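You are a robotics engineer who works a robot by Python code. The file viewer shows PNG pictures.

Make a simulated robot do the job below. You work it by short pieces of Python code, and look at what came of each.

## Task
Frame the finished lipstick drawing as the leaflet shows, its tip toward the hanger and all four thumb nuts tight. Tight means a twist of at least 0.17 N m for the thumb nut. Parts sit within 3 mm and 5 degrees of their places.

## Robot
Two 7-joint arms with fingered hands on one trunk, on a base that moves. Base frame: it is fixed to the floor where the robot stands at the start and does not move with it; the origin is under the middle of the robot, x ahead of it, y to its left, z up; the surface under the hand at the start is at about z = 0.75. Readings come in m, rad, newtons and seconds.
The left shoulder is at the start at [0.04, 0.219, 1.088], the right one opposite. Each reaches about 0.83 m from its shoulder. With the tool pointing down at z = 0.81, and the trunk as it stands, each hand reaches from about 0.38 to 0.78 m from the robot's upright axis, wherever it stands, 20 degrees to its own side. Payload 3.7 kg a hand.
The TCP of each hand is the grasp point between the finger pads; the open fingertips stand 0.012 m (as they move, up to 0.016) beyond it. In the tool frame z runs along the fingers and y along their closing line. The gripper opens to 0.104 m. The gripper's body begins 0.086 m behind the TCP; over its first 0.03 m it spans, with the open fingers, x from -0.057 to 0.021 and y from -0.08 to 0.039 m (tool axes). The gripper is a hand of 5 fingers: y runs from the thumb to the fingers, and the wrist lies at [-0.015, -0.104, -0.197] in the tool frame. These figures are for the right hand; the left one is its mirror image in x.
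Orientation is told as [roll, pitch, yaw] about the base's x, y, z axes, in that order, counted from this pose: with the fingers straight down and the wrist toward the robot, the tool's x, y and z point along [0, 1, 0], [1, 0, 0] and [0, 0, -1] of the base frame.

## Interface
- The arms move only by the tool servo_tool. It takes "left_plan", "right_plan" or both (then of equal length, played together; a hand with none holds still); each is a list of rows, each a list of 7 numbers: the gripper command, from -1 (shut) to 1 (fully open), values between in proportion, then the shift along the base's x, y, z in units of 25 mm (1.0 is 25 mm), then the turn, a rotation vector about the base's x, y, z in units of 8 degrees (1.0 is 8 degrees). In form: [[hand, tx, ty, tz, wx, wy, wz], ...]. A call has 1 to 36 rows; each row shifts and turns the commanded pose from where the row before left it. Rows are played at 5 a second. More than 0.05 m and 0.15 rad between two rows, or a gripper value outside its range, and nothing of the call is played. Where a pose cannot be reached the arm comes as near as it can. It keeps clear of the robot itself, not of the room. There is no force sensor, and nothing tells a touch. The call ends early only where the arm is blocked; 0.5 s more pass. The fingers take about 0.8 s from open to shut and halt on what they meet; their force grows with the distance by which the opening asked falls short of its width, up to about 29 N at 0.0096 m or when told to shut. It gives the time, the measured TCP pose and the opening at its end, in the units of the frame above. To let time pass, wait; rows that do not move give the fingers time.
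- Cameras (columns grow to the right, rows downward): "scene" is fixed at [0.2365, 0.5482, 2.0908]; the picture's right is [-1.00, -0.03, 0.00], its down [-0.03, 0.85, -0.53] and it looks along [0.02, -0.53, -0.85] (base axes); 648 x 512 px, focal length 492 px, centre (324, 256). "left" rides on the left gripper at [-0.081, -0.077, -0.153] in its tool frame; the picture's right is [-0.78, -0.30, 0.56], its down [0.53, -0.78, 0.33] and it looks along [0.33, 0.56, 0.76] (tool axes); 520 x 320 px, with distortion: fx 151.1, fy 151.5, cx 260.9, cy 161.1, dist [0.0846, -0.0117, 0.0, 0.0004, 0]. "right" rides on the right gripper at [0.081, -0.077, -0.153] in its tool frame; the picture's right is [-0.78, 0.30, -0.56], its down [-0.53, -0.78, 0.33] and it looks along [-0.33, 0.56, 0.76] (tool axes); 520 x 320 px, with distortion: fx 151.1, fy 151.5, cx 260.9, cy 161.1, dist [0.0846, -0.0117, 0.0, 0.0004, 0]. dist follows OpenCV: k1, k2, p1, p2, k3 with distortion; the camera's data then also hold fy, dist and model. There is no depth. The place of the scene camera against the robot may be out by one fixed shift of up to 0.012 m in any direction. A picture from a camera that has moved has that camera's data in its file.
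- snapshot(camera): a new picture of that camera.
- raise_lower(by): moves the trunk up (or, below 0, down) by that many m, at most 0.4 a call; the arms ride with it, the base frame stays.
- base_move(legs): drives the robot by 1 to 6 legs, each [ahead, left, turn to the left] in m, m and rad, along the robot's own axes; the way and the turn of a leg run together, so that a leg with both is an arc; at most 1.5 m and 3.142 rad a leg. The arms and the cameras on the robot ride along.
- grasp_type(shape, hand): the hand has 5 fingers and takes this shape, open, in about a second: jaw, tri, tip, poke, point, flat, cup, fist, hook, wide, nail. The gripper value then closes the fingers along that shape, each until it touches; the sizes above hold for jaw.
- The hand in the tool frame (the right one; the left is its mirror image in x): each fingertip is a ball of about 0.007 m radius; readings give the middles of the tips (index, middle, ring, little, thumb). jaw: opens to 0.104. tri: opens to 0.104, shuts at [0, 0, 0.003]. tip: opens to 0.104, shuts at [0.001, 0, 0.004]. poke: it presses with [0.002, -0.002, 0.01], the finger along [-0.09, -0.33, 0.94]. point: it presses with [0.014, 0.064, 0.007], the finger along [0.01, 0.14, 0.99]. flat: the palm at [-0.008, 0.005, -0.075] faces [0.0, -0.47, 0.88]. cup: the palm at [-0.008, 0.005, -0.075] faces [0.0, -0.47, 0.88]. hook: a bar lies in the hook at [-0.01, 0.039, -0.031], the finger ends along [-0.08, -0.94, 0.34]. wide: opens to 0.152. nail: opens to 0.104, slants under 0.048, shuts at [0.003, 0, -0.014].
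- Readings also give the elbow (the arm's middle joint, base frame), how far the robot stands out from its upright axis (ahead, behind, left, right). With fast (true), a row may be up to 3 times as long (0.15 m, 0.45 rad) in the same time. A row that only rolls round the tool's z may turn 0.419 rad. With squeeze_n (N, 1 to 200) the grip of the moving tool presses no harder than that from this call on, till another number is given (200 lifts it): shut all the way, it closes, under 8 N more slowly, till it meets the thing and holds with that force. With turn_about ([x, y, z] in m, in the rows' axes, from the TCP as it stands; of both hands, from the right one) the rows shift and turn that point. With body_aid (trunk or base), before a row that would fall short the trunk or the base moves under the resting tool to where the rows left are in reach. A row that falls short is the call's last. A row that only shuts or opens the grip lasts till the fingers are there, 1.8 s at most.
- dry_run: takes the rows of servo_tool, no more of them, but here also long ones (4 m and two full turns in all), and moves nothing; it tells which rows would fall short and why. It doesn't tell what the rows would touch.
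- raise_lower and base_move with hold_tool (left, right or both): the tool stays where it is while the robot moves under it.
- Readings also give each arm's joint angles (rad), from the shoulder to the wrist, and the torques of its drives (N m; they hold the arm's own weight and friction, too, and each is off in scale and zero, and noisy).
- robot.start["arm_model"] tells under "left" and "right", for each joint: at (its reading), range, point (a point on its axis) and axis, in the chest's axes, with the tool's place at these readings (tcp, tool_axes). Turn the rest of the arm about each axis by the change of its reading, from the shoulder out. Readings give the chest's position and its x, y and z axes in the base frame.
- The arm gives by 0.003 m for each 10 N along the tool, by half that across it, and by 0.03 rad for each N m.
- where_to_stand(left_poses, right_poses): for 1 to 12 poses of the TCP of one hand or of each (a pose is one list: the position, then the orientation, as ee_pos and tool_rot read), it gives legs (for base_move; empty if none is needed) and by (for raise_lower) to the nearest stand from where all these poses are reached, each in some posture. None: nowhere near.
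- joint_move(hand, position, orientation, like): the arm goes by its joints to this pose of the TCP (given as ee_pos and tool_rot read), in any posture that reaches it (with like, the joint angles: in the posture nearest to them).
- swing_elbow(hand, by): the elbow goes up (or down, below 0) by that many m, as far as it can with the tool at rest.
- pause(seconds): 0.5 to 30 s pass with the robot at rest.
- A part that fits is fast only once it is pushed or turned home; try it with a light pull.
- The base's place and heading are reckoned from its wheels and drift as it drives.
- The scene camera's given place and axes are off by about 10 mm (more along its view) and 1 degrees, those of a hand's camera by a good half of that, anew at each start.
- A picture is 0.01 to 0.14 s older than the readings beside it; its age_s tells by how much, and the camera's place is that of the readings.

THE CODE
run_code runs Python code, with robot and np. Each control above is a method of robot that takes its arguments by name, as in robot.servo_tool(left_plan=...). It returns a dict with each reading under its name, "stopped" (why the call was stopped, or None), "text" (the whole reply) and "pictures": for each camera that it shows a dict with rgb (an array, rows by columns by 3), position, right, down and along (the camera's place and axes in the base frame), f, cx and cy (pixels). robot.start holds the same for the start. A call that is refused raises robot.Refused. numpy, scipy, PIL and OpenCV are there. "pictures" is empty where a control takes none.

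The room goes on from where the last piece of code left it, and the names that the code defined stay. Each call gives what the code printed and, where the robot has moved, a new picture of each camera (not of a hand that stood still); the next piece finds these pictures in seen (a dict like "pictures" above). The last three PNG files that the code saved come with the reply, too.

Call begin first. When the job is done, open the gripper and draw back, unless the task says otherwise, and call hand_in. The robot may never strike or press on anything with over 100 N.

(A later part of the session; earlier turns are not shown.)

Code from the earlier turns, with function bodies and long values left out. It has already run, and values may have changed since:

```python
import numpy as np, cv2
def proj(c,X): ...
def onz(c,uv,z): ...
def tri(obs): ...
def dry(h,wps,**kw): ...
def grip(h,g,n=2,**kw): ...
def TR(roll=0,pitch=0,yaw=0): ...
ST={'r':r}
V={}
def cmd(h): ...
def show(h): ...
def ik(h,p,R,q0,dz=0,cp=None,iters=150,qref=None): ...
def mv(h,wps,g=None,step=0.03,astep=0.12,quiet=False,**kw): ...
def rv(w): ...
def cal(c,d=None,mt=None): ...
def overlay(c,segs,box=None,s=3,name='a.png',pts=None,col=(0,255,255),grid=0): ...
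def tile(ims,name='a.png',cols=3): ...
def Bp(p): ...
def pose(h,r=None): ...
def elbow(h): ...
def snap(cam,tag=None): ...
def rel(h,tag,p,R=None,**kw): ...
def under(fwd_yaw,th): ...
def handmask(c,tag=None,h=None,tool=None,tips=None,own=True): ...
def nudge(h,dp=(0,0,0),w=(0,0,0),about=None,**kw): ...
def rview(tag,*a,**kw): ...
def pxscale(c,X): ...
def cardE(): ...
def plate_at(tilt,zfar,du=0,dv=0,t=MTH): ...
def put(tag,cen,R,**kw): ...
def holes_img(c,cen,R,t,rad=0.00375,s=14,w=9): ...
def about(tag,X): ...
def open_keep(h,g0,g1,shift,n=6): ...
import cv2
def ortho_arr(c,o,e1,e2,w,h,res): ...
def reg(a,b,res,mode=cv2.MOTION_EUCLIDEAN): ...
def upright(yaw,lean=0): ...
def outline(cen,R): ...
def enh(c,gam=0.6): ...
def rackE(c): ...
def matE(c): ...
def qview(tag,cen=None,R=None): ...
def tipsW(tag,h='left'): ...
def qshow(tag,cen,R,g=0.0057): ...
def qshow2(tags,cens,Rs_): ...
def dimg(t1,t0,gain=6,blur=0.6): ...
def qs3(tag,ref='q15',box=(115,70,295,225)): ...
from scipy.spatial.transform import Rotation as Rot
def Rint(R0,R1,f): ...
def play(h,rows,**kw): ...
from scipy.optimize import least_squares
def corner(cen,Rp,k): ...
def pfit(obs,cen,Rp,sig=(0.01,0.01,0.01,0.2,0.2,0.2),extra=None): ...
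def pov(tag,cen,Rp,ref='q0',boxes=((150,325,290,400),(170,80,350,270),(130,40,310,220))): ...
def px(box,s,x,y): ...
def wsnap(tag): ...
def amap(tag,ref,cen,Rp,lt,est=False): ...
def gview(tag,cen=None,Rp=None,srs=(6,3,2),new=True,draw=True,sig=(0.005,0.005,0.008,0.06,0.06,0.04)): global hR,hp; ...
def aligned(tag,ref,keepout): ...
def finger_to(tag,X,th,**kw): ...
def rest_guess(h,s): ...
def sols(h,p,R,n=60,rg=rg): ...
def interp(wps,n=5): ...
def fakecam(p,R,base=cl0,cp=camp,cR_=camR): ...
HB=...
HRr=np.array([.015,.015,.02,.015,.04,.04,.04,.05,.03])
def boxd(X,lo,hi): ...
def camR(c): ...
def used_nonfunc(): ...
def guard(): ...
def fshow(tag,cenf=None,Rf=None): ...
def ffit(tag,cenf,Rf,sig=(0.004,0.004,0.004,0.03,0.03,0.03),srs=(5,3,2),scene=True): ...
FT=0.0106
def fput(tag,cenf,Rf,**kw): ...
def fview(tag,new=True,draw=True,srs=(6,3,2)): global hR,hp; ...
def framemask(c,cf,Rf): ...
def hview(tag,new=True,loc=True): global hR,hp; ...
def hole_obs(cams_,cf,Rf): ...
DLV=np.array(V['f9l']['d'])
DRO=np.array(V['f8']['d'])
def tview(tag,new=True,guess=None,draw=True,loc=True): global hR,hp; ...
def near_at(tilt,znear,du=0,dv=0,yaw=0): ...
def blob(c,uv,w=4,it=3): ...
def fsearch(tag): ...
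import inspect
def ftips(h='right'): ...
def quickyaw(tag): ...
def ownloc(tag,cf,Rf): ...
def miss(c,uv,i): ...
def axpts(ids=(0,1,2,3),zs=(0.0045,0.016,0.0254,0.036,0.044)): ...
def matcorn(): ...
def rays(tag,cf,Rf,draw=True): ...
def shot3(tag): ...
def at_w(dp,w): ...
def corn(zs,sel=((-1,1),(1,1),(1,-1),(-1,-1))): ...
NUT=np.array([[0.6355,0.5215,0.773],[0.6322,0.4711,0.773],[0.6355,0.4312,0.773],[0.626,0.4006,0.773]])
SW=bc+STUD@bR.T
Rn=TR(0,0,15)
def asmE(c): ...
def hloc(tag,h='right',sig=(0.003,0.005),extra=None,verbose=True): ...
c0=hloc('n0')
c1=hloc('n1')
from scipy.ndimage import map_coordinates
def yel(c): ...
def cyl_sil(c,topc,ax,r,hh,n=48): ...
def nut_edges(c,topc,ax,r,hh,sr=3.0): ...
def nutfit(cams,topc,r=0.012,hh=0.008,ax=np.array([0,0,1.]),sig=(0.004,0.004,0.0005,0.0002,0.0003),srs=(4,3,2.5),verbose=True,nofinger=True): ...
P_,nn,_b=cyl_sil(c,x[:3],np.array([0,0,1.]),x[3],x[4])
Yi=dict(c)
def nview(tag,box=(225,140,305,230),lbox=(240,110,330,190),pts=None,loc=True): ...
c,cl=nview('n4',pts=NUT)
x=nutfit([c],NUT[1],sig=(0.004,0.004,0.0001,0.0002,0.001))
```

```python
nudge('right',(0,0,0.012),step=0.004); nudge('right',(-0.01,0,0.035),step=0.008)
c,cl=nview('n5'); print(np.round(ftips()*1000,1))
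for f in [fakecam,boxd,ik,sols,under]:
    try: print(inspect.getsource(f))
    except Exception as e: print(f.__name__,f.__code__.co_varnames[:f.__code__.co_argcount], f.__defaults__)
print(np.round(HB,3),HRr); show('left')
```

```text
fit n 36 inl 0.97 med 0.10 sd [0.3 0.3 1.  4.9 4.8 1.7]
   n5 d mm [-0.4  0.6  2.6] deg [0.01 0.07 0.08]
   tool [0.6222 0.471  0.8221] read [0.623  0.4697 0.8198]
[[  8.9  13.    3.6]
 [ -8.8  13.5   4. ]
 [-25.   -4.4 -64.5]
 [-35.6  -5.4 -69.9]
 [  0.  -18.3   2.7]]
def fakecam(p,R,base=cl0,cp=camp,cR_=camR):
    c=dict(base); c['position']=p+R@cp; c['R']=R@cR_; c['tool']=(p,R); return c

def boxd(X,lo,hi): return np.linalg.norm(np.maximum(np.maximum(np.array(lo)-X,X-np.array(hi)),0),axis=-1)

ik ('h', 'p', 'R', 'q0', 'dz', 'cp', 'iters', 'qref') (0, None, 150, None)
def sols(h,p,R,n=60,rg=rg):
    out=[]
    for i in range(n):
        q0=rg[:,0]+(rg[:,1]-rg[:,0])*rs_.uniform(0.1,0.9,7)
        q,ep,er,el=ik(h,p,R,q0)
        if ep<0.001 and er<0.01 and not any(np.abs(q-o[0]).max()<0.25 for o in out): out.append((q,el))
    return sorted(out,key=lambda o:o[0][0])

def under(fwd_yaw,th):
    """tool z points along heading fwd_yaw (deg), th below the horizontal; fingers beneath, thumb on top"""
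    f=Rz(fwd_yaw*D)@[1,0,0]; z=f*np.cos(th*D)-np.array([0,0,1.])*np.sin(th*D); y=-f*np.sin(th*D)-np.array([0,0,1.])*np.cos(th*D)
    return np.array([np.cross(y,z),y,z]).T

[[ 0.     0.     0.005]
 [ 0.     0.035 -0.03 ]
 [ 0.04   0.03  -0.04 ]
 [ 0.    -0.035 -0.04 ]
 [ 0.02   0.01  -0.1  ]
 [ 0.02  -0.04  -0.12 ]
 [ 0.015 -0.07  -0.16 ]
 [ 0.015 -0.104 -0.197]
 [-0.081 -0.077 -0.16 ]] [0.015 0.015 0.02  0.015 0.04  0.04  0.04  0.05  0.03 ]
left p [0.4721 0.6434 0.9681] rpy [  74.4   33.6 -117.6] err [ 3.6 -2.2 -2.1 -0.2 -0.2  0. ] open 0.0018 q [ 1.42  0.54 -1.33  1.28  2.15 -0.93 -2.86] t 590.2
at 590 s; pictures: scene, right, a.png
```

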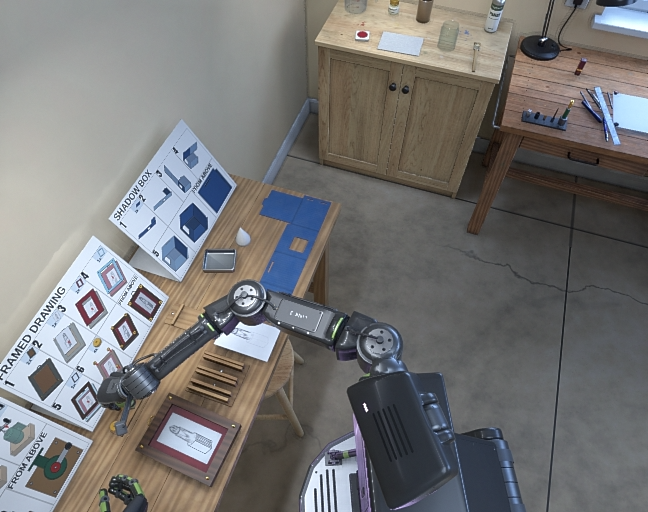

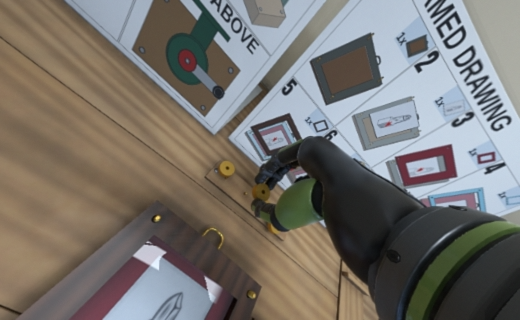

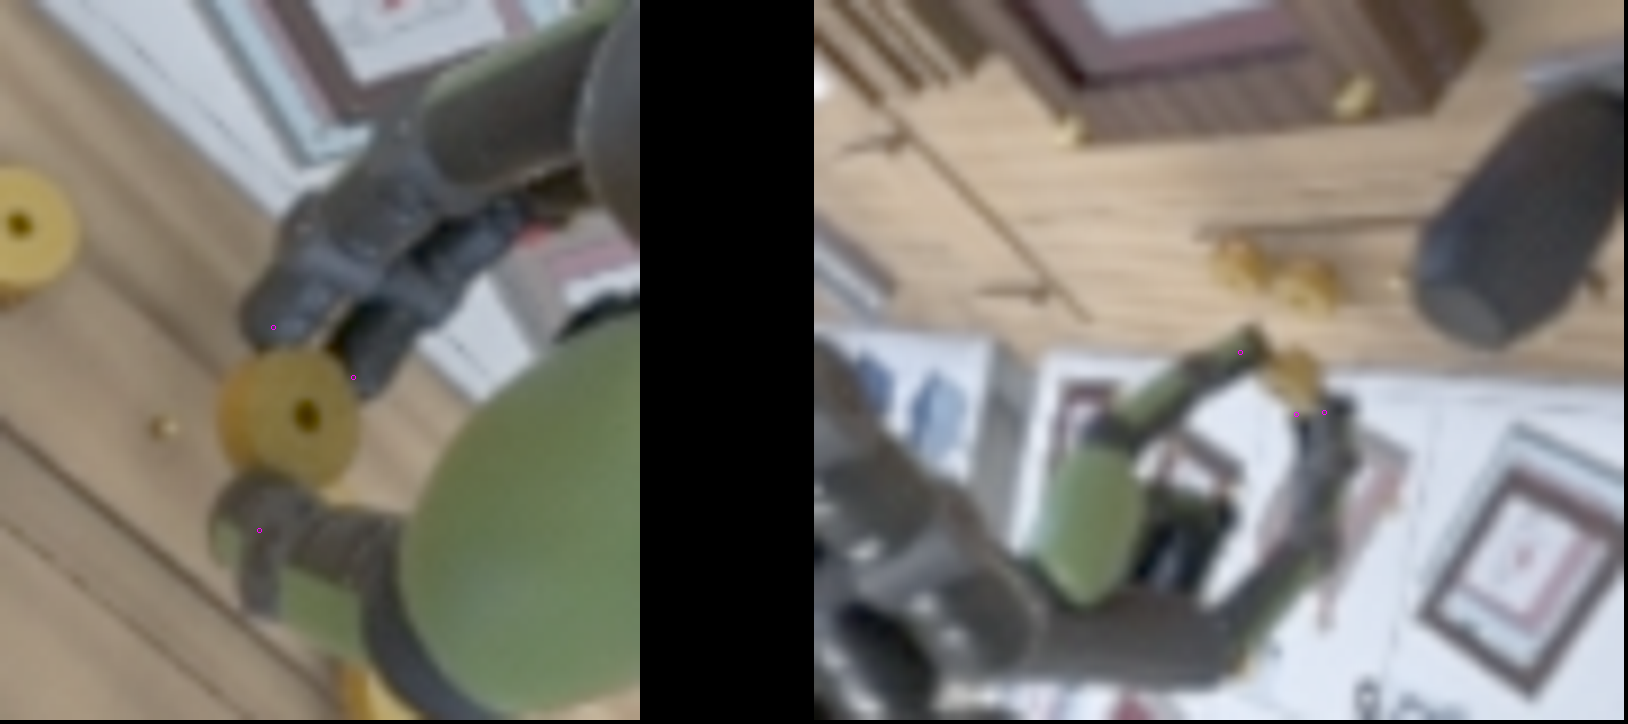

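```python
HBr=HB*[-1,1,1]
SWP=[];SWR=[]
for i,(y0,y1) in enumerate(((-10,100),(-30,110),(-20,130),(-20,130))):
    for yw in np.linspace(y0,y1,10):
        for z_ in (0.79,0.83):
            Rk=TR(0,0,yw); SWP.append(np.r_[SW[i][:2],z_]+HBr@Rk.T); SWR.append(HRr)
for s_ in np.linspace(0,1,6):
    SWP.append(np.r_[SW[0][:2]*s_+SW[3][:2]*(1-s_),0.83]+HBr@TR(0,0,15).T); SWR.append(HRr)
SWP=np.concatenate(SWP); SWR=np.concatenate(SWR)
clb=cal('n5l'); hm=handmask(clb,'n5l'); dist_hm=cv2.distanceTransform((~hm).astype(np.uint8),cv2.DIST_L2,3)
pl0,Rl0=clb['tool']; cpl=Rl0.T@(clb['position']-pl0); cRl=Rl0.T@camR(clb)
def fcam(p,R): c_x=dict(clb); c_x['position']=p+R@cpl; c_x['R']=R@cRl; return c_x
print(np.abs(proj(fcam(pl0,Rl0),SW)-proj(clb,SW)).max())
ql=np.array(ST['r']['left_joint angles'])
def clearL(p,R):
    X=p+HB@R.T; d1=(np.linalg.norm(X[:,None]-SWP[None],axis=2)-HRr[:,None]-SWR[None]).min()
    d2=(boxd(X,(0.40,0.675,0.7),(0.54,0.83,0.885))-HRr).min(); d3=(boxd(X,(0.315,-1,0.6),(1,0.97,0.752))-HRr).min(); d4=(0.93-X[:,1]-HRr).min(); d5=(0.66-X[:,0]-HRr).min()
    return d1,min(d2,d3,d4,d5)
def viewL(p,R):
    c_x=fcam(p,R); T_=np.r_[SW+[0,0,0.02],SW+[0,0,0.05]]; q=(T_-c_x['position'])@c_x['R']
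    if (q[:,2]<0.05).any() or (np.hypot(q[:,0],q[:,1])>1.7*q[:,2]).any(): return -99,None
    uv=proj(c_x,T_); mg=min(uv[:,0].min(),520-uv[:,0].max(),uv[:,1].min(),320-uv[:,1].max())
    if mg<0: return mg,None
    mg=min(mg,dist_hm[uv[:,1].astype(int),uv[:,0].astype(int)].min())
    for t_ in T_[:4]:
        L_=t_+np.outer(np.linspace(0,1,15),c_x['position']-t_)
        if boxd(L_,(0.41,0.68,0.7),(0.53,0.82,0.875)).min()<0.003: return -50,None
    res_=np.linalg.norm(uv[4:]-uv[:4],axis=1)/30
    return mg,res_
print('now',clearL(pl0,Rl0),viewL(pl0,Rl0))
rs2=np.random.RandomState(1); cand=[]
for k in range(14000):
    cp_=np.array([rs2.uniform(0.2,0.42),rs2.uniform(0.68,0.87),rs2.uniform(0.86,1.05)]); Rk=rv(rs2.normal(0,0.45,3))@Rl0; p=cp_-Rk@cpl
    d1,d2=clearL(p,Rk)
    if d1<0.022 or d2<0.02: continue
    mg,res_=viewL(p,Rk)
    if mg<10: continue
    cand.append((res_.mean()+res_.min(),p,Rk,d1,d2,mg,res_,cp_))
cand.sort(key=lambda t:-t[0]); print(len(cand)); good=[]
for t in cand[:150]:
    q,ep,er,el=ik('left',t[1],t[2],ql)
    if ep<0.001 and er<0.01 and el[1]<0.87:
        good.append((t,q,el)); print(np.round(t[1],3),'cam',np.round(t[7],3),'ang',round(np.degrees(np.linalg.norm(Rot.from_matrix(t[2]@Rl0.T).as_rotvec())) if 'Rot' in globals() else 0),np.round(t[3:6],3),np.round(t[6],2),np.round(q,2),np.round(el,2))
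        if len(good)>9: break
```

```text
5.115907697472721e-13
now (np.float64(-0.022998076611021684), np.float64(0.06776763782747228)) (np.float32(20.539503), array([0.416 , 0.3149, 0.4003, 0.5749]))
140
[0.355 0.617 1.086] cam [0.259 0.766 1.038] ang 39 [ 0.045  0.07  30.078] [0.79 0.49 0.63 1.17] [ 1.    0.38 -0.33  1.52  1.99 -1.5  -2.1 ] [0.04 0.79 0.95]
[0.372 0.612 1.058] cam [0.243 0.735 1.012] ang 39 [ 0.025  0.104 38.244] [0.68 0.46 0.7  1.26] [ 0.87  0.42 -0.37  1.72  1.78 -1.25 -1.98] [0.01 0.78 0.92]
[0.313 0.638 1.07 ] cam [0.273 0.807 1.008] ang 33 [ 0.026  0.035 16.987] [0.88 0.51 0.53 0.95] [ 0.89  0.39 -0.21  1.51  2.08 -1.72 -2.59] [0.02 0.78 0.92]
[0.285 0.63  1.072] cam [0.233 0.801 1.026] ang 40 [ 0.025  0.041 22.454] [0.8  0.48 0.5  0.88] [ 0.95  0.47 -0.31  1.54  2.21 -1.72 -2.26] [0.01 0.8  0.94]
[0.345 0.642 1.085] cam [0.215 0.764 1.038] ang 43 [ 0.052  0.068 40.158] [0.63 0.44 0.65 1.09] [ 0.9   0.47 -0.27  1.71  1.88 -1.34 -1.89] [0.01 0.8  0.93]
[0.391 0.643 1.089] cam [0.322 0.808 1.045] ang 32 [ 0.058  0.038 27.517] [0.72 0.45 0.52 0.9 ] [ 1.18  0.32 -0.4   1.16  2.02 -1.69 -2.46] [0.07 0.78 0.99]
[0.382 0.653 1.055] cam [0.249 0.772 1.008] ang 36 [ 0.038  0.073 15.2  ] [0.59 0.42 0.63 1.05] [ 0.88  0.44 -0.32  1.65  1.77 -1.28 -2.08] [0.01 0.79 0.92]
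[0.409 0.622 1.068] cam [0.306 0.771 1.033] ang 30 [ 0.027  0.08  11.214] [0.65 0.42 0.56 0.99] [ 1.09  0.34 -0.45  1.37  1.87 -1.45 -2.27] [0.06 0.78 0.97]
[0.424 0.657 1.043] cam [0.319 0.803 1.005] ang 30 [ 0.026  0.047 14.031] [0.58 0.39 0.52 0.86] [ 1.07  0.33 -0.41  1.24  1.86 -1.5  -2.4 ] [0.06 0.78 0.97]
[0.435 0.671 1.05 ] cam [0.327 0.816 1.017] ang 37 [ 0.034  0.027 24.37 ] [0.56 0.39 0.51 0.84] [ 1.18  0.31 -0.43  1.04  1.9  -1.58 -2.36] [0.08 0.78 0.99]
at 590 s; pictures: none, as the robot has not moved
```

```python
t=good[0][0]; PL2,RL2=t[1].copy(),t[2].copy()
pc_,Rc_=cmd('left')
for f_ in np.linspace(0,1,6):
    p=pc_+(PL2-pc_)*f_; Rk=Rint(Rc_,RL2,f_); print(np.round(p,3),np.round(clearL(p,Rk)[1],3),end='; ')
print(); dry('left',[(PL2,RL2)])
print('target in base frame',np.round(Bp(PL2),3))
```

```text
[0.469 0.646 0.97 ] 0.071; [0.446 0.64  0.993] 0.095; [0.423 0.634 1.017] 0.086; [0.401 0.628 1.04 ] 0.079; [0.378 0.623 1.063] 0.074; [0.355 0.617 1.086] 0.07; 
target in base frame [0.557 0.444 1.086]
at 590 s; pictures: scene
```

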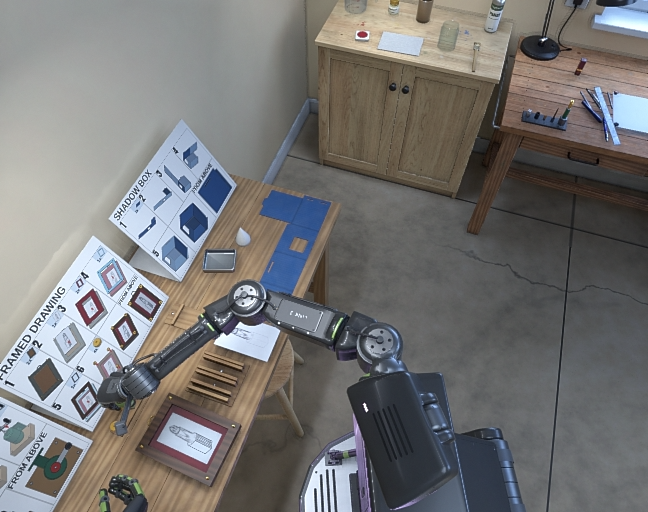

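```python
s_=dry('left',[(PL2,RL2)]); print(s_)
if 'every row is in reach' in s_:
    mv('left',[(PL2,RL2)],step=0.015,astep=0.06); print(elbow('left')); show('right')
    snap('left','n6l'); V['n6l']['d']=np.zeros(6); cl=cal('n6l')
    overlay(enh(cl),[],(0,0,520,320),3,'a.png',pts=np.r_[proj(cl,axpts(zs=(0.0151,0.0254))),proj(cl,corn((0.0151,)))])
```

```text
every row is in reach
left fingertips at the last pose, as now bent (base frame): [[0.554, 0.436, 1.079], [0.557, 0.432, 1.096], [0.558, 0.433, 1.112], [0.553, 0.439, 1.13], [0.568, 0.445, 1.084]]
left p [0.3588 0.6163 1.0858] rpy [  74.8   -5.  -122.7] err [ 3.4 -0.7 -0.7  0.1  0.1  0.2] open 0.0018 q [ 1.29  0.7  -0.94  1.52  2.48 -1.15 -2.36] t 593.1
[-0.0079  0.8504  1.029 ]
right p [0.6235 0.4701 0.8199] rpy [-0.3 -0.2 14.9] err [ 1.3 -1.1  0.8 -0.1 -0.2  0.1] open 0.0169 q [ 1.5   0.53 -1.69  1.16  1.01 -1.02  1.05] t 593.1
at 593 s; pictures: scene, left, a.png
```

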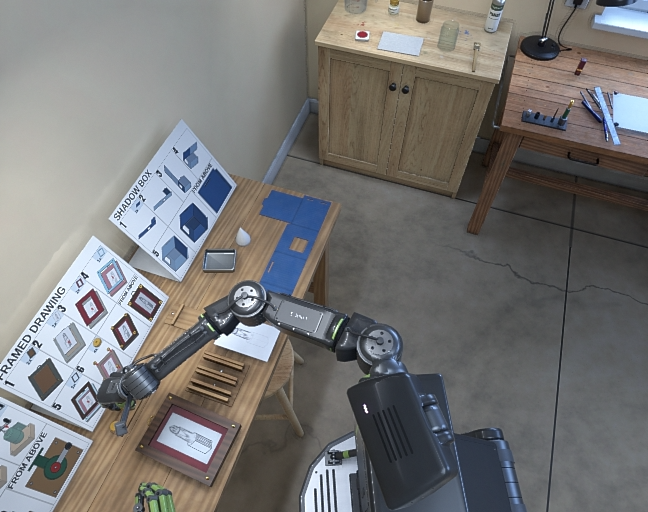

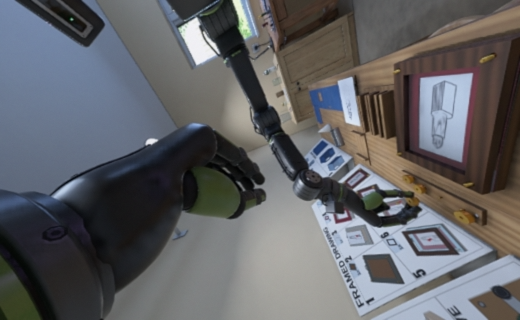

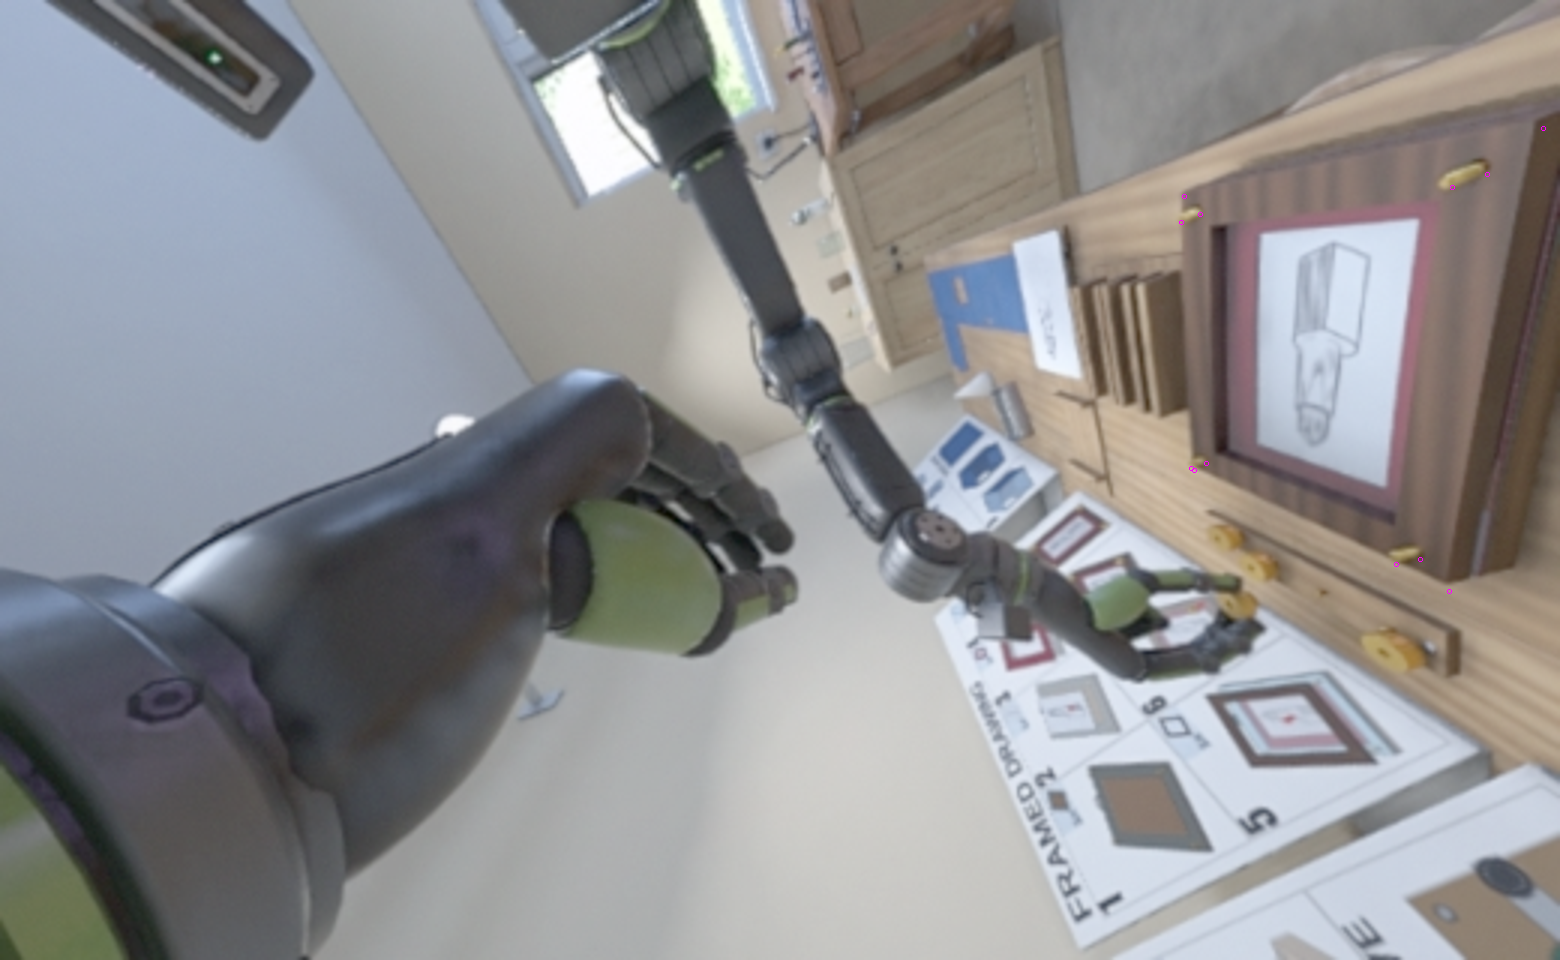

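```python
DLV_old=DLV.copy(); DLV=np.zeros(6)
cl=hloc('n6l','left',sig=(0.005,0.008)); DLV=V['n6l']['d'].copy(); cl=hloc('n6l','left',sig=(0.003,0.005)); DLV=V['n6l']['d'].copy()
def studblob(c,i,P_=None,rad=0.011):
    P_=SW[i]+[0,0,0.0205] if P_ is None else P_
    g=np.asarray(c['rgb']).astype(np.float32); Y=np.maximum((g[...,0]+g[...,1])/2-g[...,2],0)
    m=np.zeros(Y.shape,np.uint8); pts=proj(c,P_+np.array([[sx*0.007,sy*0.007,sz*rad] for sx in (1,-1) for sy in (1,-1) for sz in (1,-1)])); cv2.fillConvexPoly(m,cv2.convexHull(np.round(pts).astype(np.int32)),1)
    y=Y[m>0]; w=np.maximum(Y-(np.median(y)*0.55+y.max()*0.45),0)*m; yy,xx=np.mgrid[:Y.shape[0],:Y.shape[1]]
    return np.array([(w*xx).sum(),(w*yy).sum()])/w.sum()
for i in range(4):
    uv=studblob(cl,i); n,m_,z_=miss(cl,uv,i); print(i,np.round(uv,1),n,m_,z_+FT*1000)
mv('right',[(np.array([0.55,0.49,0.832]),Rn),(np.r_[SW[3][:2],0.828],Rn)],step=0.015)
c,cl=nview('n7',box=(215,140,305,240),lbox=(420,10,520,90),pts=axpts((3,),(0.0151,0.0254,0.04,0.06)))
```

```text
fit n 109 inl 0.92 med 0.20 sd [1.1 0.8 1.  2.2 2.9 2.9]
   n6l d mm [-0.7 -1.6  1.2] deg [ 0.9  -0.42  0.16]
  fit n 109 inl 0.90 med 0.22 sd [0.9 0.7 0.8 2.1 2.4 2.4]
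   n6l d mm [-0.1 -0.7  0.9] deg [ 0.76 -0.36  0.08]
0 [467.5 184.3] [-0.64 -0.77] 0.32 19.6
1 [394.8 153.3] [-0.8 -0.6] 3.07 24.799999999999997
2 [395.6  71.3] [-0.97 -0.23] -0.24 17.5
3 [485.9  58.4] [-0.94 -0.35] 0.32 20.2
right p [0.3453 0.5316 0.8286] rpy [ 0.1  0.3 15. ] err [-0.6 -1.7  0.6 -0.   0.3 -0. ] open 0.0162 q [ 1.49  0.39 -1.71  1.98  0.81 -1.61  1.84] t 598.0
  fit n 3 inl 1.00 med 0.05 sd [2.5 3.  1.9 5.  4.8 5. ]
   n7 d mm [0.1 0.  0.2] deg [ 0.   -0.01 -0.  ]
   tool [0.3456 0.5325 0.8285] read [0.3453 0.5316 0.8286]
at 598 s; pictures: scene, right, a.png
```

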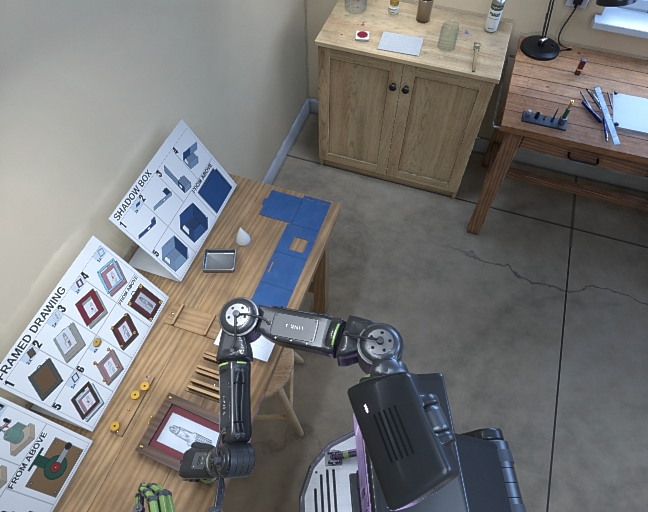

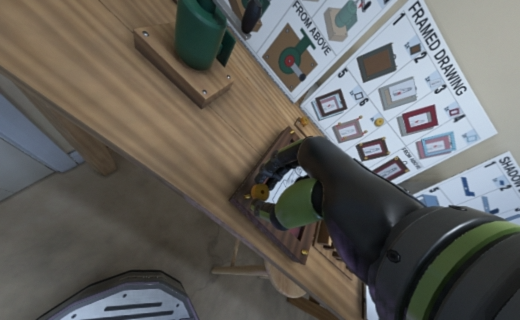

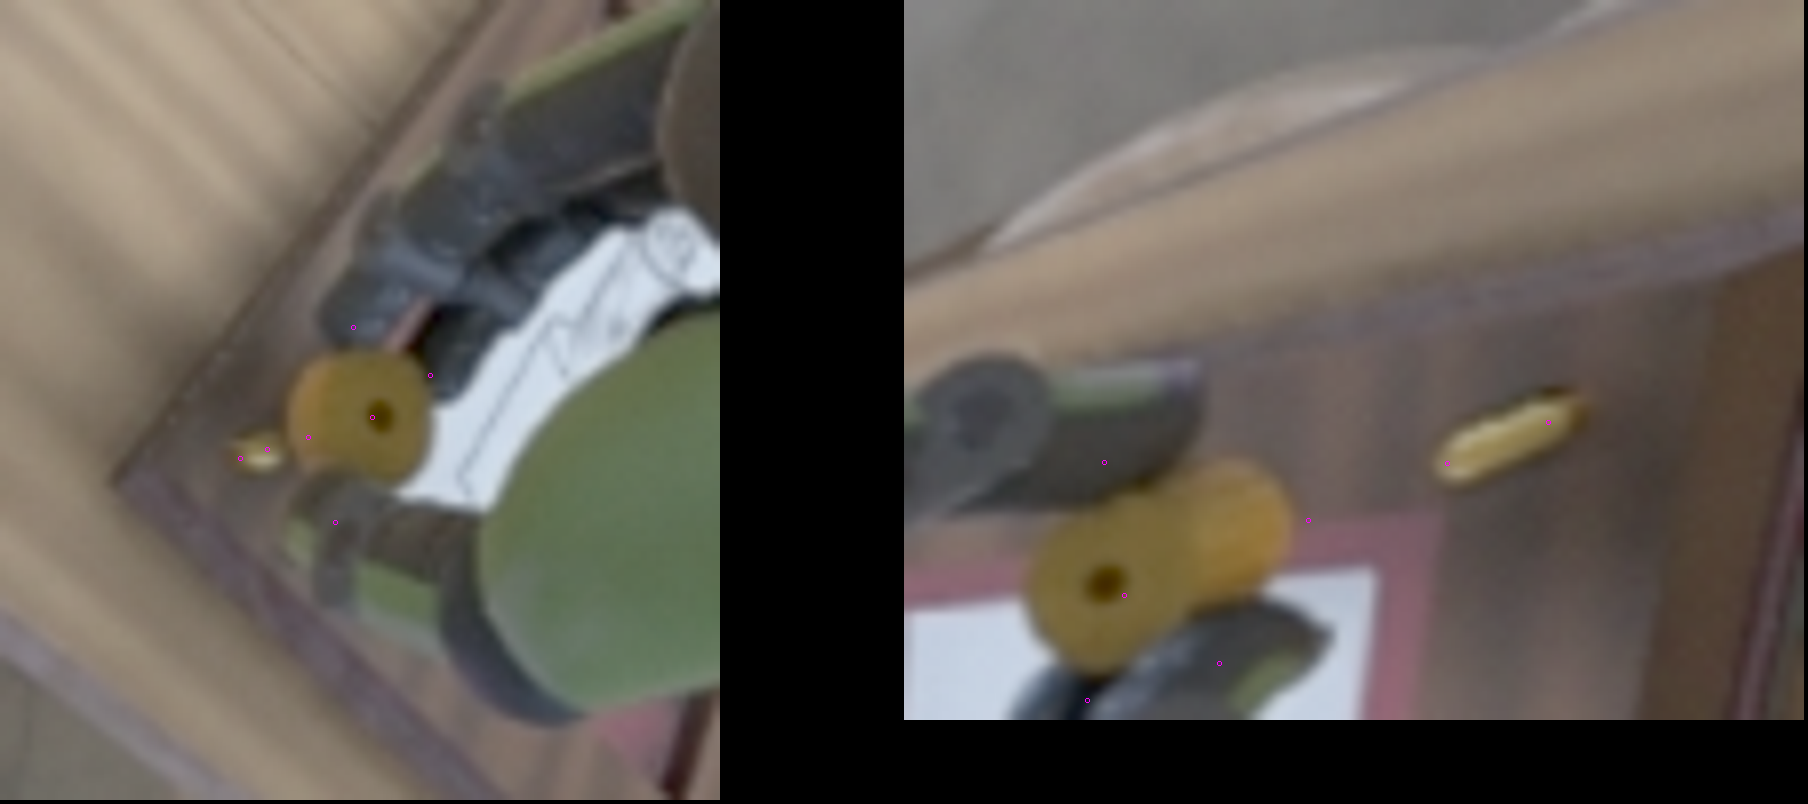

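```python
def anchor(tag,ids,d0,zsig=0.001,verbose=True):
    """shift the camera so that the studs ids fall on their blobs"""
    V[tag]['d']=np.array(d0,float).copy(); c=cal(tag); ob=[(i,studblob(c,i)) for i in ids]; sg=np.array([0.003,0.003,zsig,0.003,0.003,0.003])
    def res(z):
        c_x=cal(tag,d=d0+z); return np.r_[np.concatenate([(proj(c_x,SW[i]+[0,0,0.0205])[0]-uv)/0.3 for i,uv in ob]),z/sg]
    s=least_squares(res,np.zeros(6),x_scale=sg,loss='soft_l1'); V[tag]['d']=d0+s.x
    if verbose: print('   anchor',np.round(s.x*1000,1),'res',np.round(s.fun[:-6]*0.3,1))
    return cal(tag)
c=anchor('n7',(3,2,0),DRO); cl=anchor('n7l',(3,2,0),DLV)
tp=c['tool'][0]+c['tool'][1]@[0.0008,0.0011,-0.001]; print('expected',np.round(tp*1000,1),'stud',np.round(SW[3]*1000,1))
x=nutfit([c],tp,sig=(0.004,0.004,0.0001,0.002,0.004),nofinger=False); x=nutfit([cl],tp,hh=0.011,sig=(0.004,0.004,0.0001,0.002,0.004),nofinger=False,srs=(6,4,3))
x=nutfit([c,cl],x[:3],hh=0.011,sig=(0.004,0.004,0.004,0.002,0.004),nofinger=False)
ob=[(c_x,blob(c_x,proj(c_x,x[:3])[0],4,it=6)[0]) for c_x in (c,cl)]; print(tri(ob))
ez=np.array([0,0,1.])
tile([overlay(enh(c),[],(235,165,285,215),14,None,pts=np.r_[cyl_sil(c,x[:3],ez,x[3],x[4])[0],proj(c,x[:3])]),overlay(enh(cl),[],(425,45,475,95),14,None,pts=np.r_[cyl_sil(cl,x[:3],ez,x[3],x[4])[0],proj(cl,x[:3])])],'a.png',2)
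```

```text
anchor [-1.1 -0.6  0.9 -1.3 -2.5  3.2] res [-5.1  1.9  0.3 -0.3  0.3 -0.2]
   anchor [ 0.3 -2.4  0.2  5.9 -0.7 -0.5] res [-0.3  0.   4.  -4.4  0.   0.3]
expected [343.1 534.4 829.9] stud [345.8 533.3 766.1]
   nut [344.2 535.3 829.9   9.6  14.3] n [47] rms 0.54
   nut [342.6 534.9 829.9  10.6   9.2] n [48] rms 0.53
   nut [341.9 536.5 831.6  10.3   9.9] n [48, 48] rms 0.46
(array([0.3428, 0.5339, 0.829 ]), [array([ 0.4, -0.2]), array([ 0.5, -0.5])])
at 598 s; pictures: a.png
```

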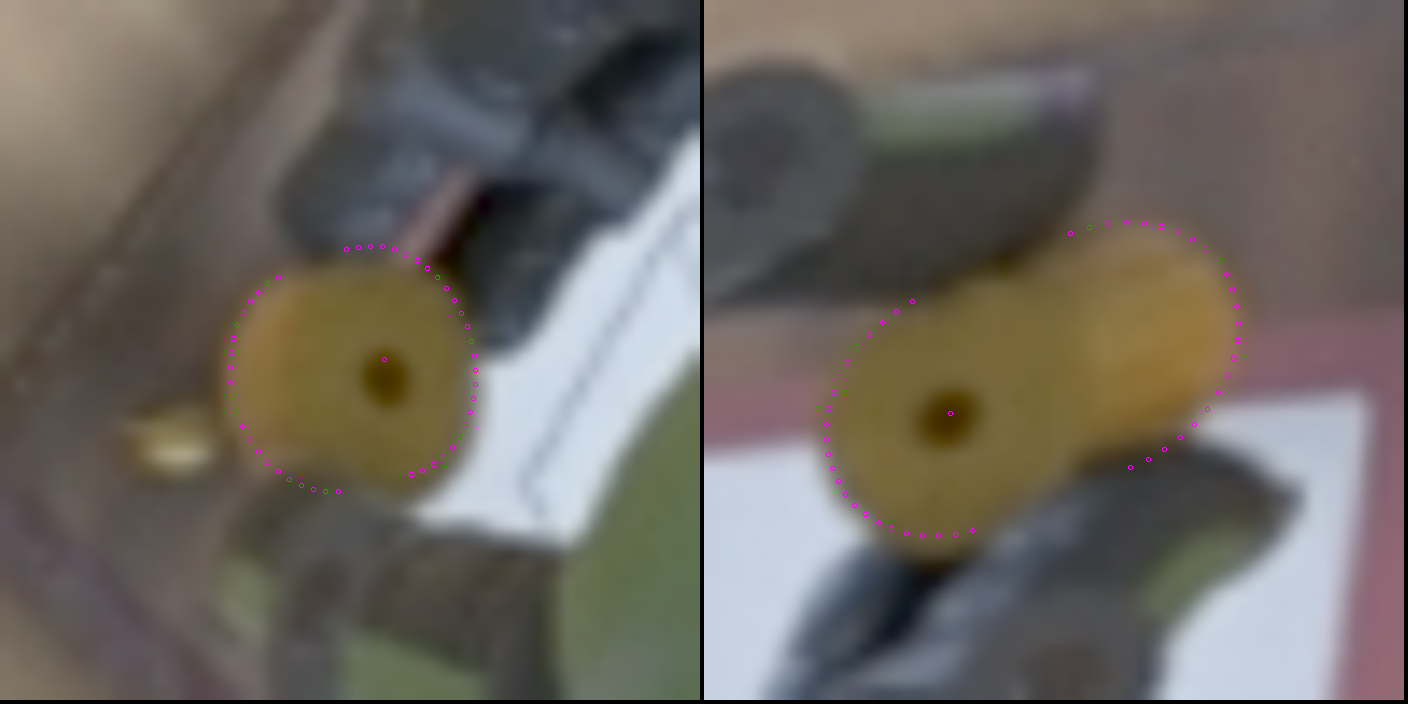

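```python
cl6=cal('n6l'); c3=cal('n5')
def colpts(P_,zs): return np.array([[P_[0],P_[1],z_] for z_ in zs])
zs=(0.774,0.764,0.758,0.752)
uv=proj(cl6,NUT[0])[0].astype(int); a=overlay(enh(cl6),[],(uv[0]-20,uv[1]-22,uv[0]+35,uv[1]+18),16,None,pts=proj(cl6,colpts(NUT[0],zs)))
c21=cal('f22'); uv=proj(c21,NUT[1])[0].astype(int); b=overlay(enh(c21),[],(uv[0]-28,uv[1]-24,uv[0]+28,uv[1]+32),14,None,pts=proj(c21,np.concatenate([colpts(NUT[i],zs) for i in range(4)])))
tile([a,b],'a.png',2)
```

```text
at 598 s; pictures: a.png
```

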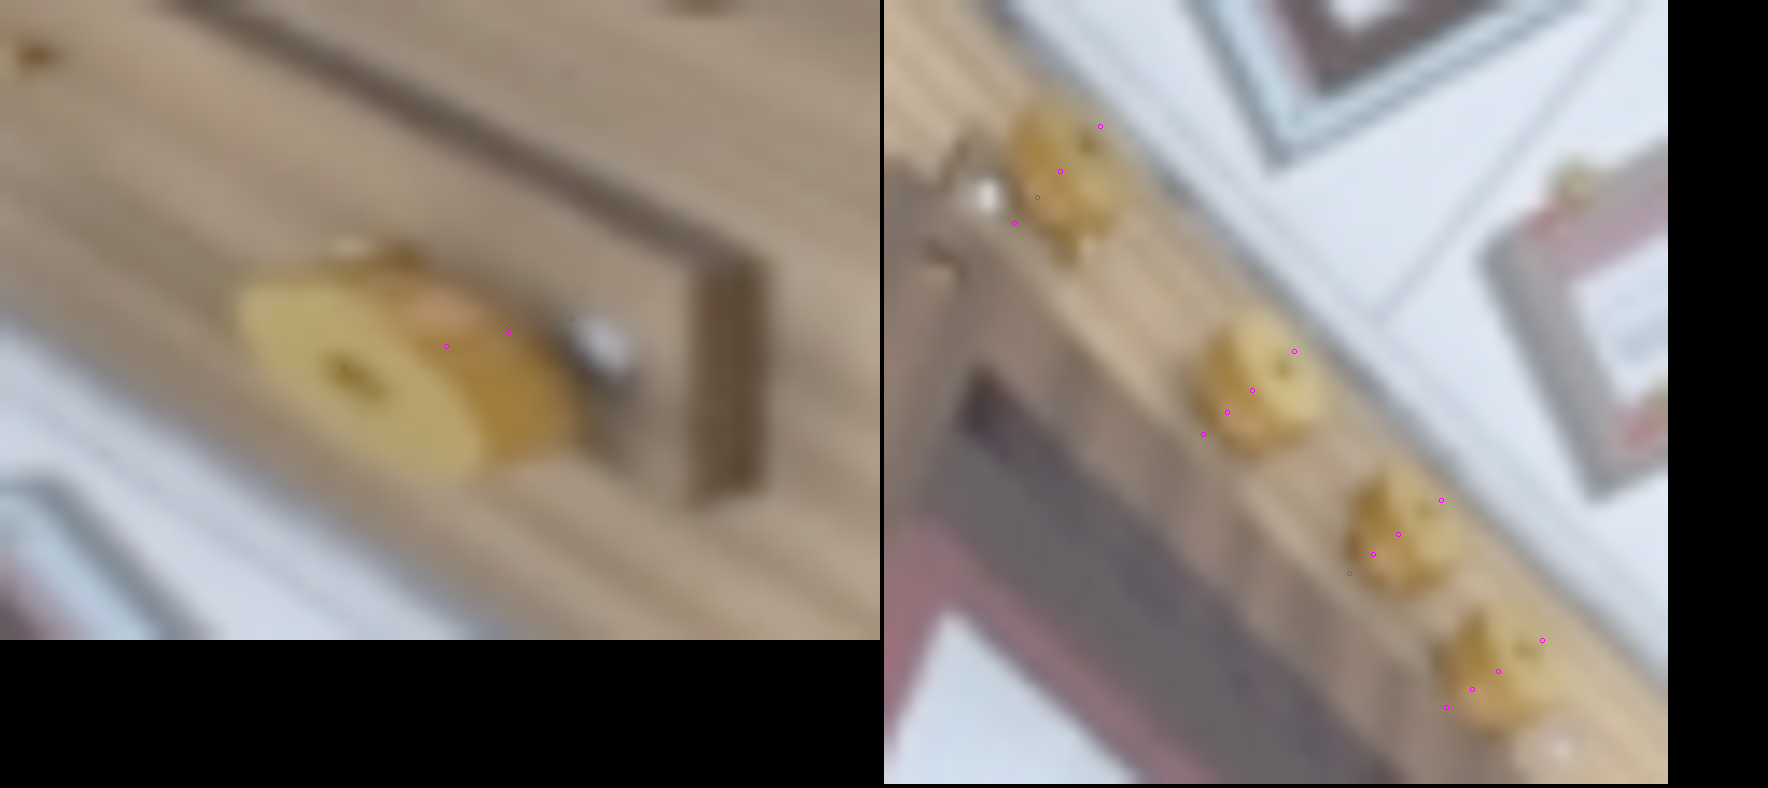

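```python
ez=np.array([0,0,1.]); NH=0.010; NRAD=0.0118
def studblob(c,i,excl=None,rad=0.009):
    P_=SW[i]+[0,0,0.0205]
    g=np.asarray(c['rgb']).astype(np.float32); Y=np.maximum((g[...,0]+g[...,1])/2-g[...,2],0)*np.clip(yel(c)/0.2,0,1)**2
    m=np.zeros(Y.shape,np.uint8); pts=proj(c,P_+np.array([[sx*0.006,sy*0.006,sz*rad] for sx in (1,-1) for sy in (1,-1) for sz in (1,-1)])); cv2.fillConvexPoly(m,cv2.convexHull(np.round(pts).astype(np.int32)),1)
    if excl is not None: m[excl]=0
    if m.sum()<4: return None
    y=Y[m>0]; lo=np.percentile(y,25)
    if y.max()-lo<15: return None
    w=np.maximum(Y-(lo*0.6+y.max()*0.4),0)*m; yy,xx=np.mgrid[:Y.shape[0],:Y.shape[1]]
    return np.array([(w*xx).sum(),(w*yy).sum()])/w.sum()
def nutmask(c,tp,dil=3):
    m=np.zeros(np.asarray(c['rgb']).shape[:2],np.uint8); cv2.fillConvexPoly(m,cv2.convexHull(np.round(cyl_sil(c,tp,ez,NRAD,NH)[0]).astype(np.int32)),1)
    return cv2.dilate(m,np.ones((dil,dil)))>0
def holeblob(c,tp,w=4):
    uv,dk=blob(c,proj(c,tp)[0],w+2,it=3); return blob(c,uv,w,it=5)
def solve_nut(tag,i,ntool,own=(3,),left=(3,),draw=True,useleft=True,zs=0.001):
    V[tag]['d']=DRO.copy(); V[tag+'l']['d']=DLV.copy(); c=cal(tag); cl=cal(tag+'l'); t_=c['tool']; tp=t_[0]+t_[1]@ntool
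    ho,dko=holeblob(c,tp); hl,dkl=holeblob(cl,tp)
    tpo=np.ravel(onz(c,[ho],tp[2]))[:3]; tpl=np.ravel(onz(cl,[hl],tp[2]))[:3]
    so=[(k,studblob(c,k,nutmask(c,tpo)|handmask(c,tag)*(k!=i))) for k in own]; sl=[(k,studblob(cl,k,nutmask(cl,tpl))) for k in left]
    so=[o for o in so if o[1] is not None]; sl=[o for o in sl if o[1] is not None]
    sg=np.r_[0.002,0.002,0.001,0.003,0.003,0.003, 0.0007,0.0007,0.0004,0.001,0.001,0.001, 0.01,0.01,0.01]
    def sres(c_x,k,uv):
        a_,b_=proj(c_x,np.array([SW[k]+[0,0,0.0155],SW[k]+[0,0,0.0255]])); e=(b_-a_)/np.linalg.norm(b_-a_); d_=uv-(a_+b_)/2
        return [(d_[0]*e[1]-d_[1]*e[0])/0.25,d_@e/(0.25*np.linalg.norm(b_-a_)+0.3)]
    def res(z):
        c_x=cal(tag,d=DRO+z[:6]); l_x=cal(tag+'l',d=DLV+z[6:12]); P_=tp+z[12:]
        r_=list((proj(c_x,P_)[0]-ho)/0.3)+list((proj(l_x,P_)[0]-hl)/(0.3 if useleft else 300))
        for k,uv in so: r_+=sres(c_x,k,uv)
        for k,uv in sl: r_+=sres(l_x,k,uv)
        r_.append(((c_x['tool'][1].T@(P_-c_x['tool'][0]))[2]-ntool[2])/zs)
        return np.r_[r_,z/sg]
    s=least_squares(res,np.zeros(15),x_scale=sg,loss='soft_l1'); V[tag]['d']=DRO+s.x[:6]; V[tag+'l']['d']=DLV+s.x[6:12]; P_=tp+s.x[12:]
    sd=np.sqrt(np.diag(np.linalg.inv(s.jac.T@s.jac)))[12:]
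    c=cal(tag); cl=cal(tag+'l'); nt=c['tool'][1].T@(P_-c['tool'][0])
    print('   nut top - stud (mm)',np.round((P_-SW[i])*1000,1),'sd',np.round(sd*1000,1),'in tool',np.round(nt*1000,1),'dk',round(dko),round(dkl),'res',np.round(s.fun[:-15],1),'cam',np.round(s.x[:3]*1000,1))
    if draw:
        ims=[]
        for c_x,hh_,ss in ((c,ho,so),(cl,hl,sl)):
            m_=proj(c_x,(P_+SW[i]+[0,0,0.02])/2)[0].astype(int); w_=30; x0_=int(np.clip(m_[0]-w_,0,520-2*w_)); y0_=int(np.clip(m_[1]-w_,0,320-2*w_))
            ims.append(overlay(enh(c_x),[],(x0_,y0_,x0_+2*w_,y0_+2*w_),12,None,pts=np.r_[cyl_sil(c_x,P_,ez,NRAD,NH,24)[0],[hh_],proj(c_x,axpts((i,),(0.0151,0.0254))),np.array([o[1] for o in ss]).reshape(-1,2)]))
        tile(ims,'a.png',2)
    return P_,nt
NT=np.array([0.0008,0.0011,-0.001])
P_,nt=solve_nut('n7',3,NT,own=(3,2,0),left=(3,0))
```

```text
nut top - stud (mm) [-3.4  1.3 63.6] sd [0.6 0.7 0.9] in tool [ 1.2 -0.1 -0.8] dk 23 26 res [ 0.2 -0.2 -0.  -0.2 -0.1 -1.3  0.8 -0.2 -0.4 -0.4 -0.1 -0.4  0.1 -0.3  0.2] cam [-0.6 -0.4  0.8]
at 598 s; pictures: a.png
```

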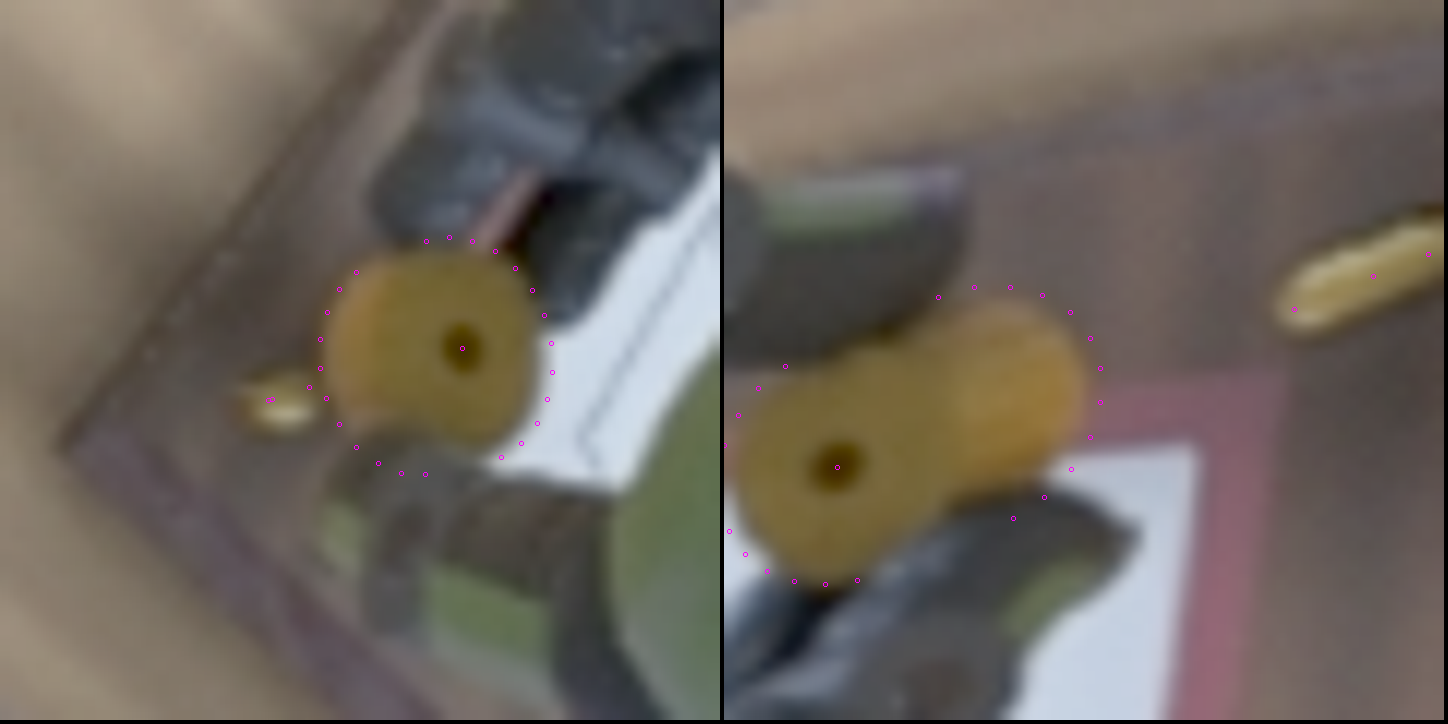

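```python
NRAD=0.0112
def shot(tag): snap('right',tag); snap('left',tag+'l')
d_=SW[3]+[0,0,0.0415]-P_; nudge('right',d_,step=0.005)
shot('n8'); P_,nt=solve_nut('n8',3,NT,own=(2,0),left=(3,0)); show('right')
```

```text
nut top - stud (mm) [ 2.2  0.1 40.7] sd [0.6 1.  1.1] in tool [ 0.5  0.4 -0.6] dk 21 25 res [ 0.3 -0.4 -0.1 -0.4  0.4 -0.3 -0.2 -0.7 -0.4 -1.7  0.1 -0.3  0.4] cam [ 0.6 -0.7  0.6]
right p [0.3495 0.5319 0.8059] rpy [ 0.1  0.3 15. ] err [ 0.3 -0.1  0.  -0.   0.3 -0. ] open 0.0165 q [ 1.44  0.39 -1.74  1.95  0.76 -1.58  1.84] t 599.3
at 599 s; pictures: scene, right, a.png
```

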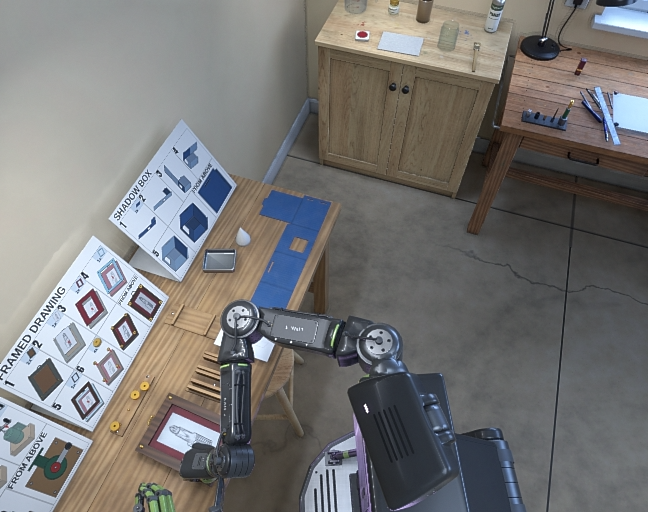

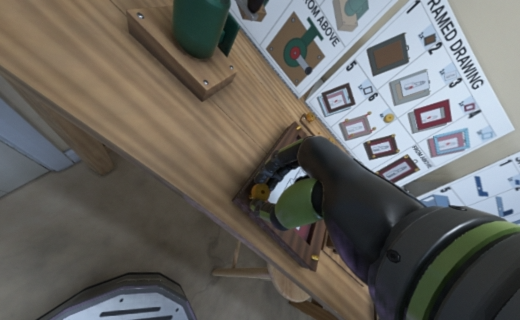

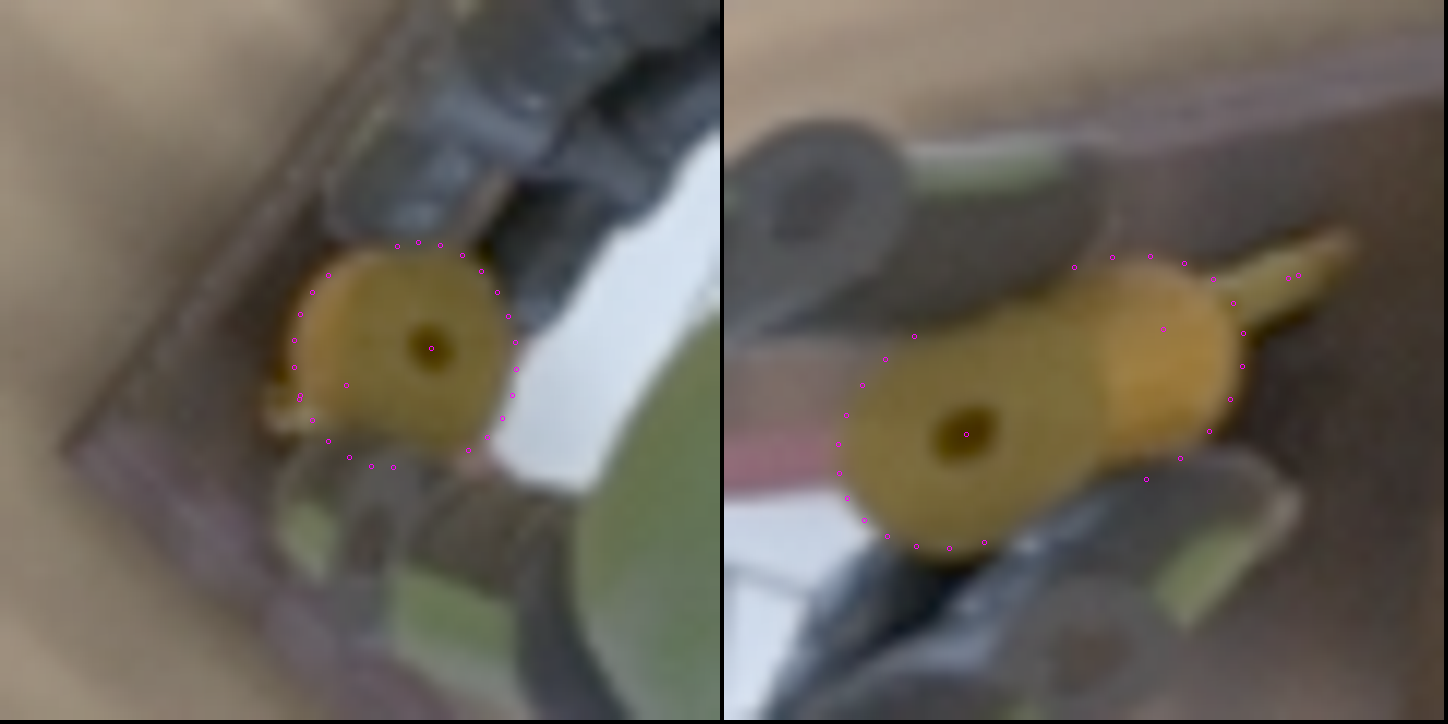

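```python
nudge('right',(-0.0018,-0.0001,-0.002),step=0.001)
shot('n9'); P_,nt=solve_nut('n9',3,NT,own=(2,0),left=(3,0)); show('right')
```

```text
nut top - stud (mm) [ 0.3 -0.  40.1] sd [0.6 1.  1.1] in tool [ 0.5  0.4 -0.7] dk 18 25 res [ 0.4 -0.4 -0.  -0.5  0.6 -0.2 -0.5 -0.5 -0.4 -2.1  0.2 -0.2  0.3] cam [ 0.1 -0.1  1. ]
right p [0.3485 0.5307 0.8056] rpy [ 0.1  0.3 15. ] err [ 1.  -1.2  1.7 -0.   0.3 -0. ] open 0.0165 q [ 1.44  0.39 -1.74  1.96  0.76 -1.58  1.84] t 600.3
at 600 s; pictures: scene, a.png
```

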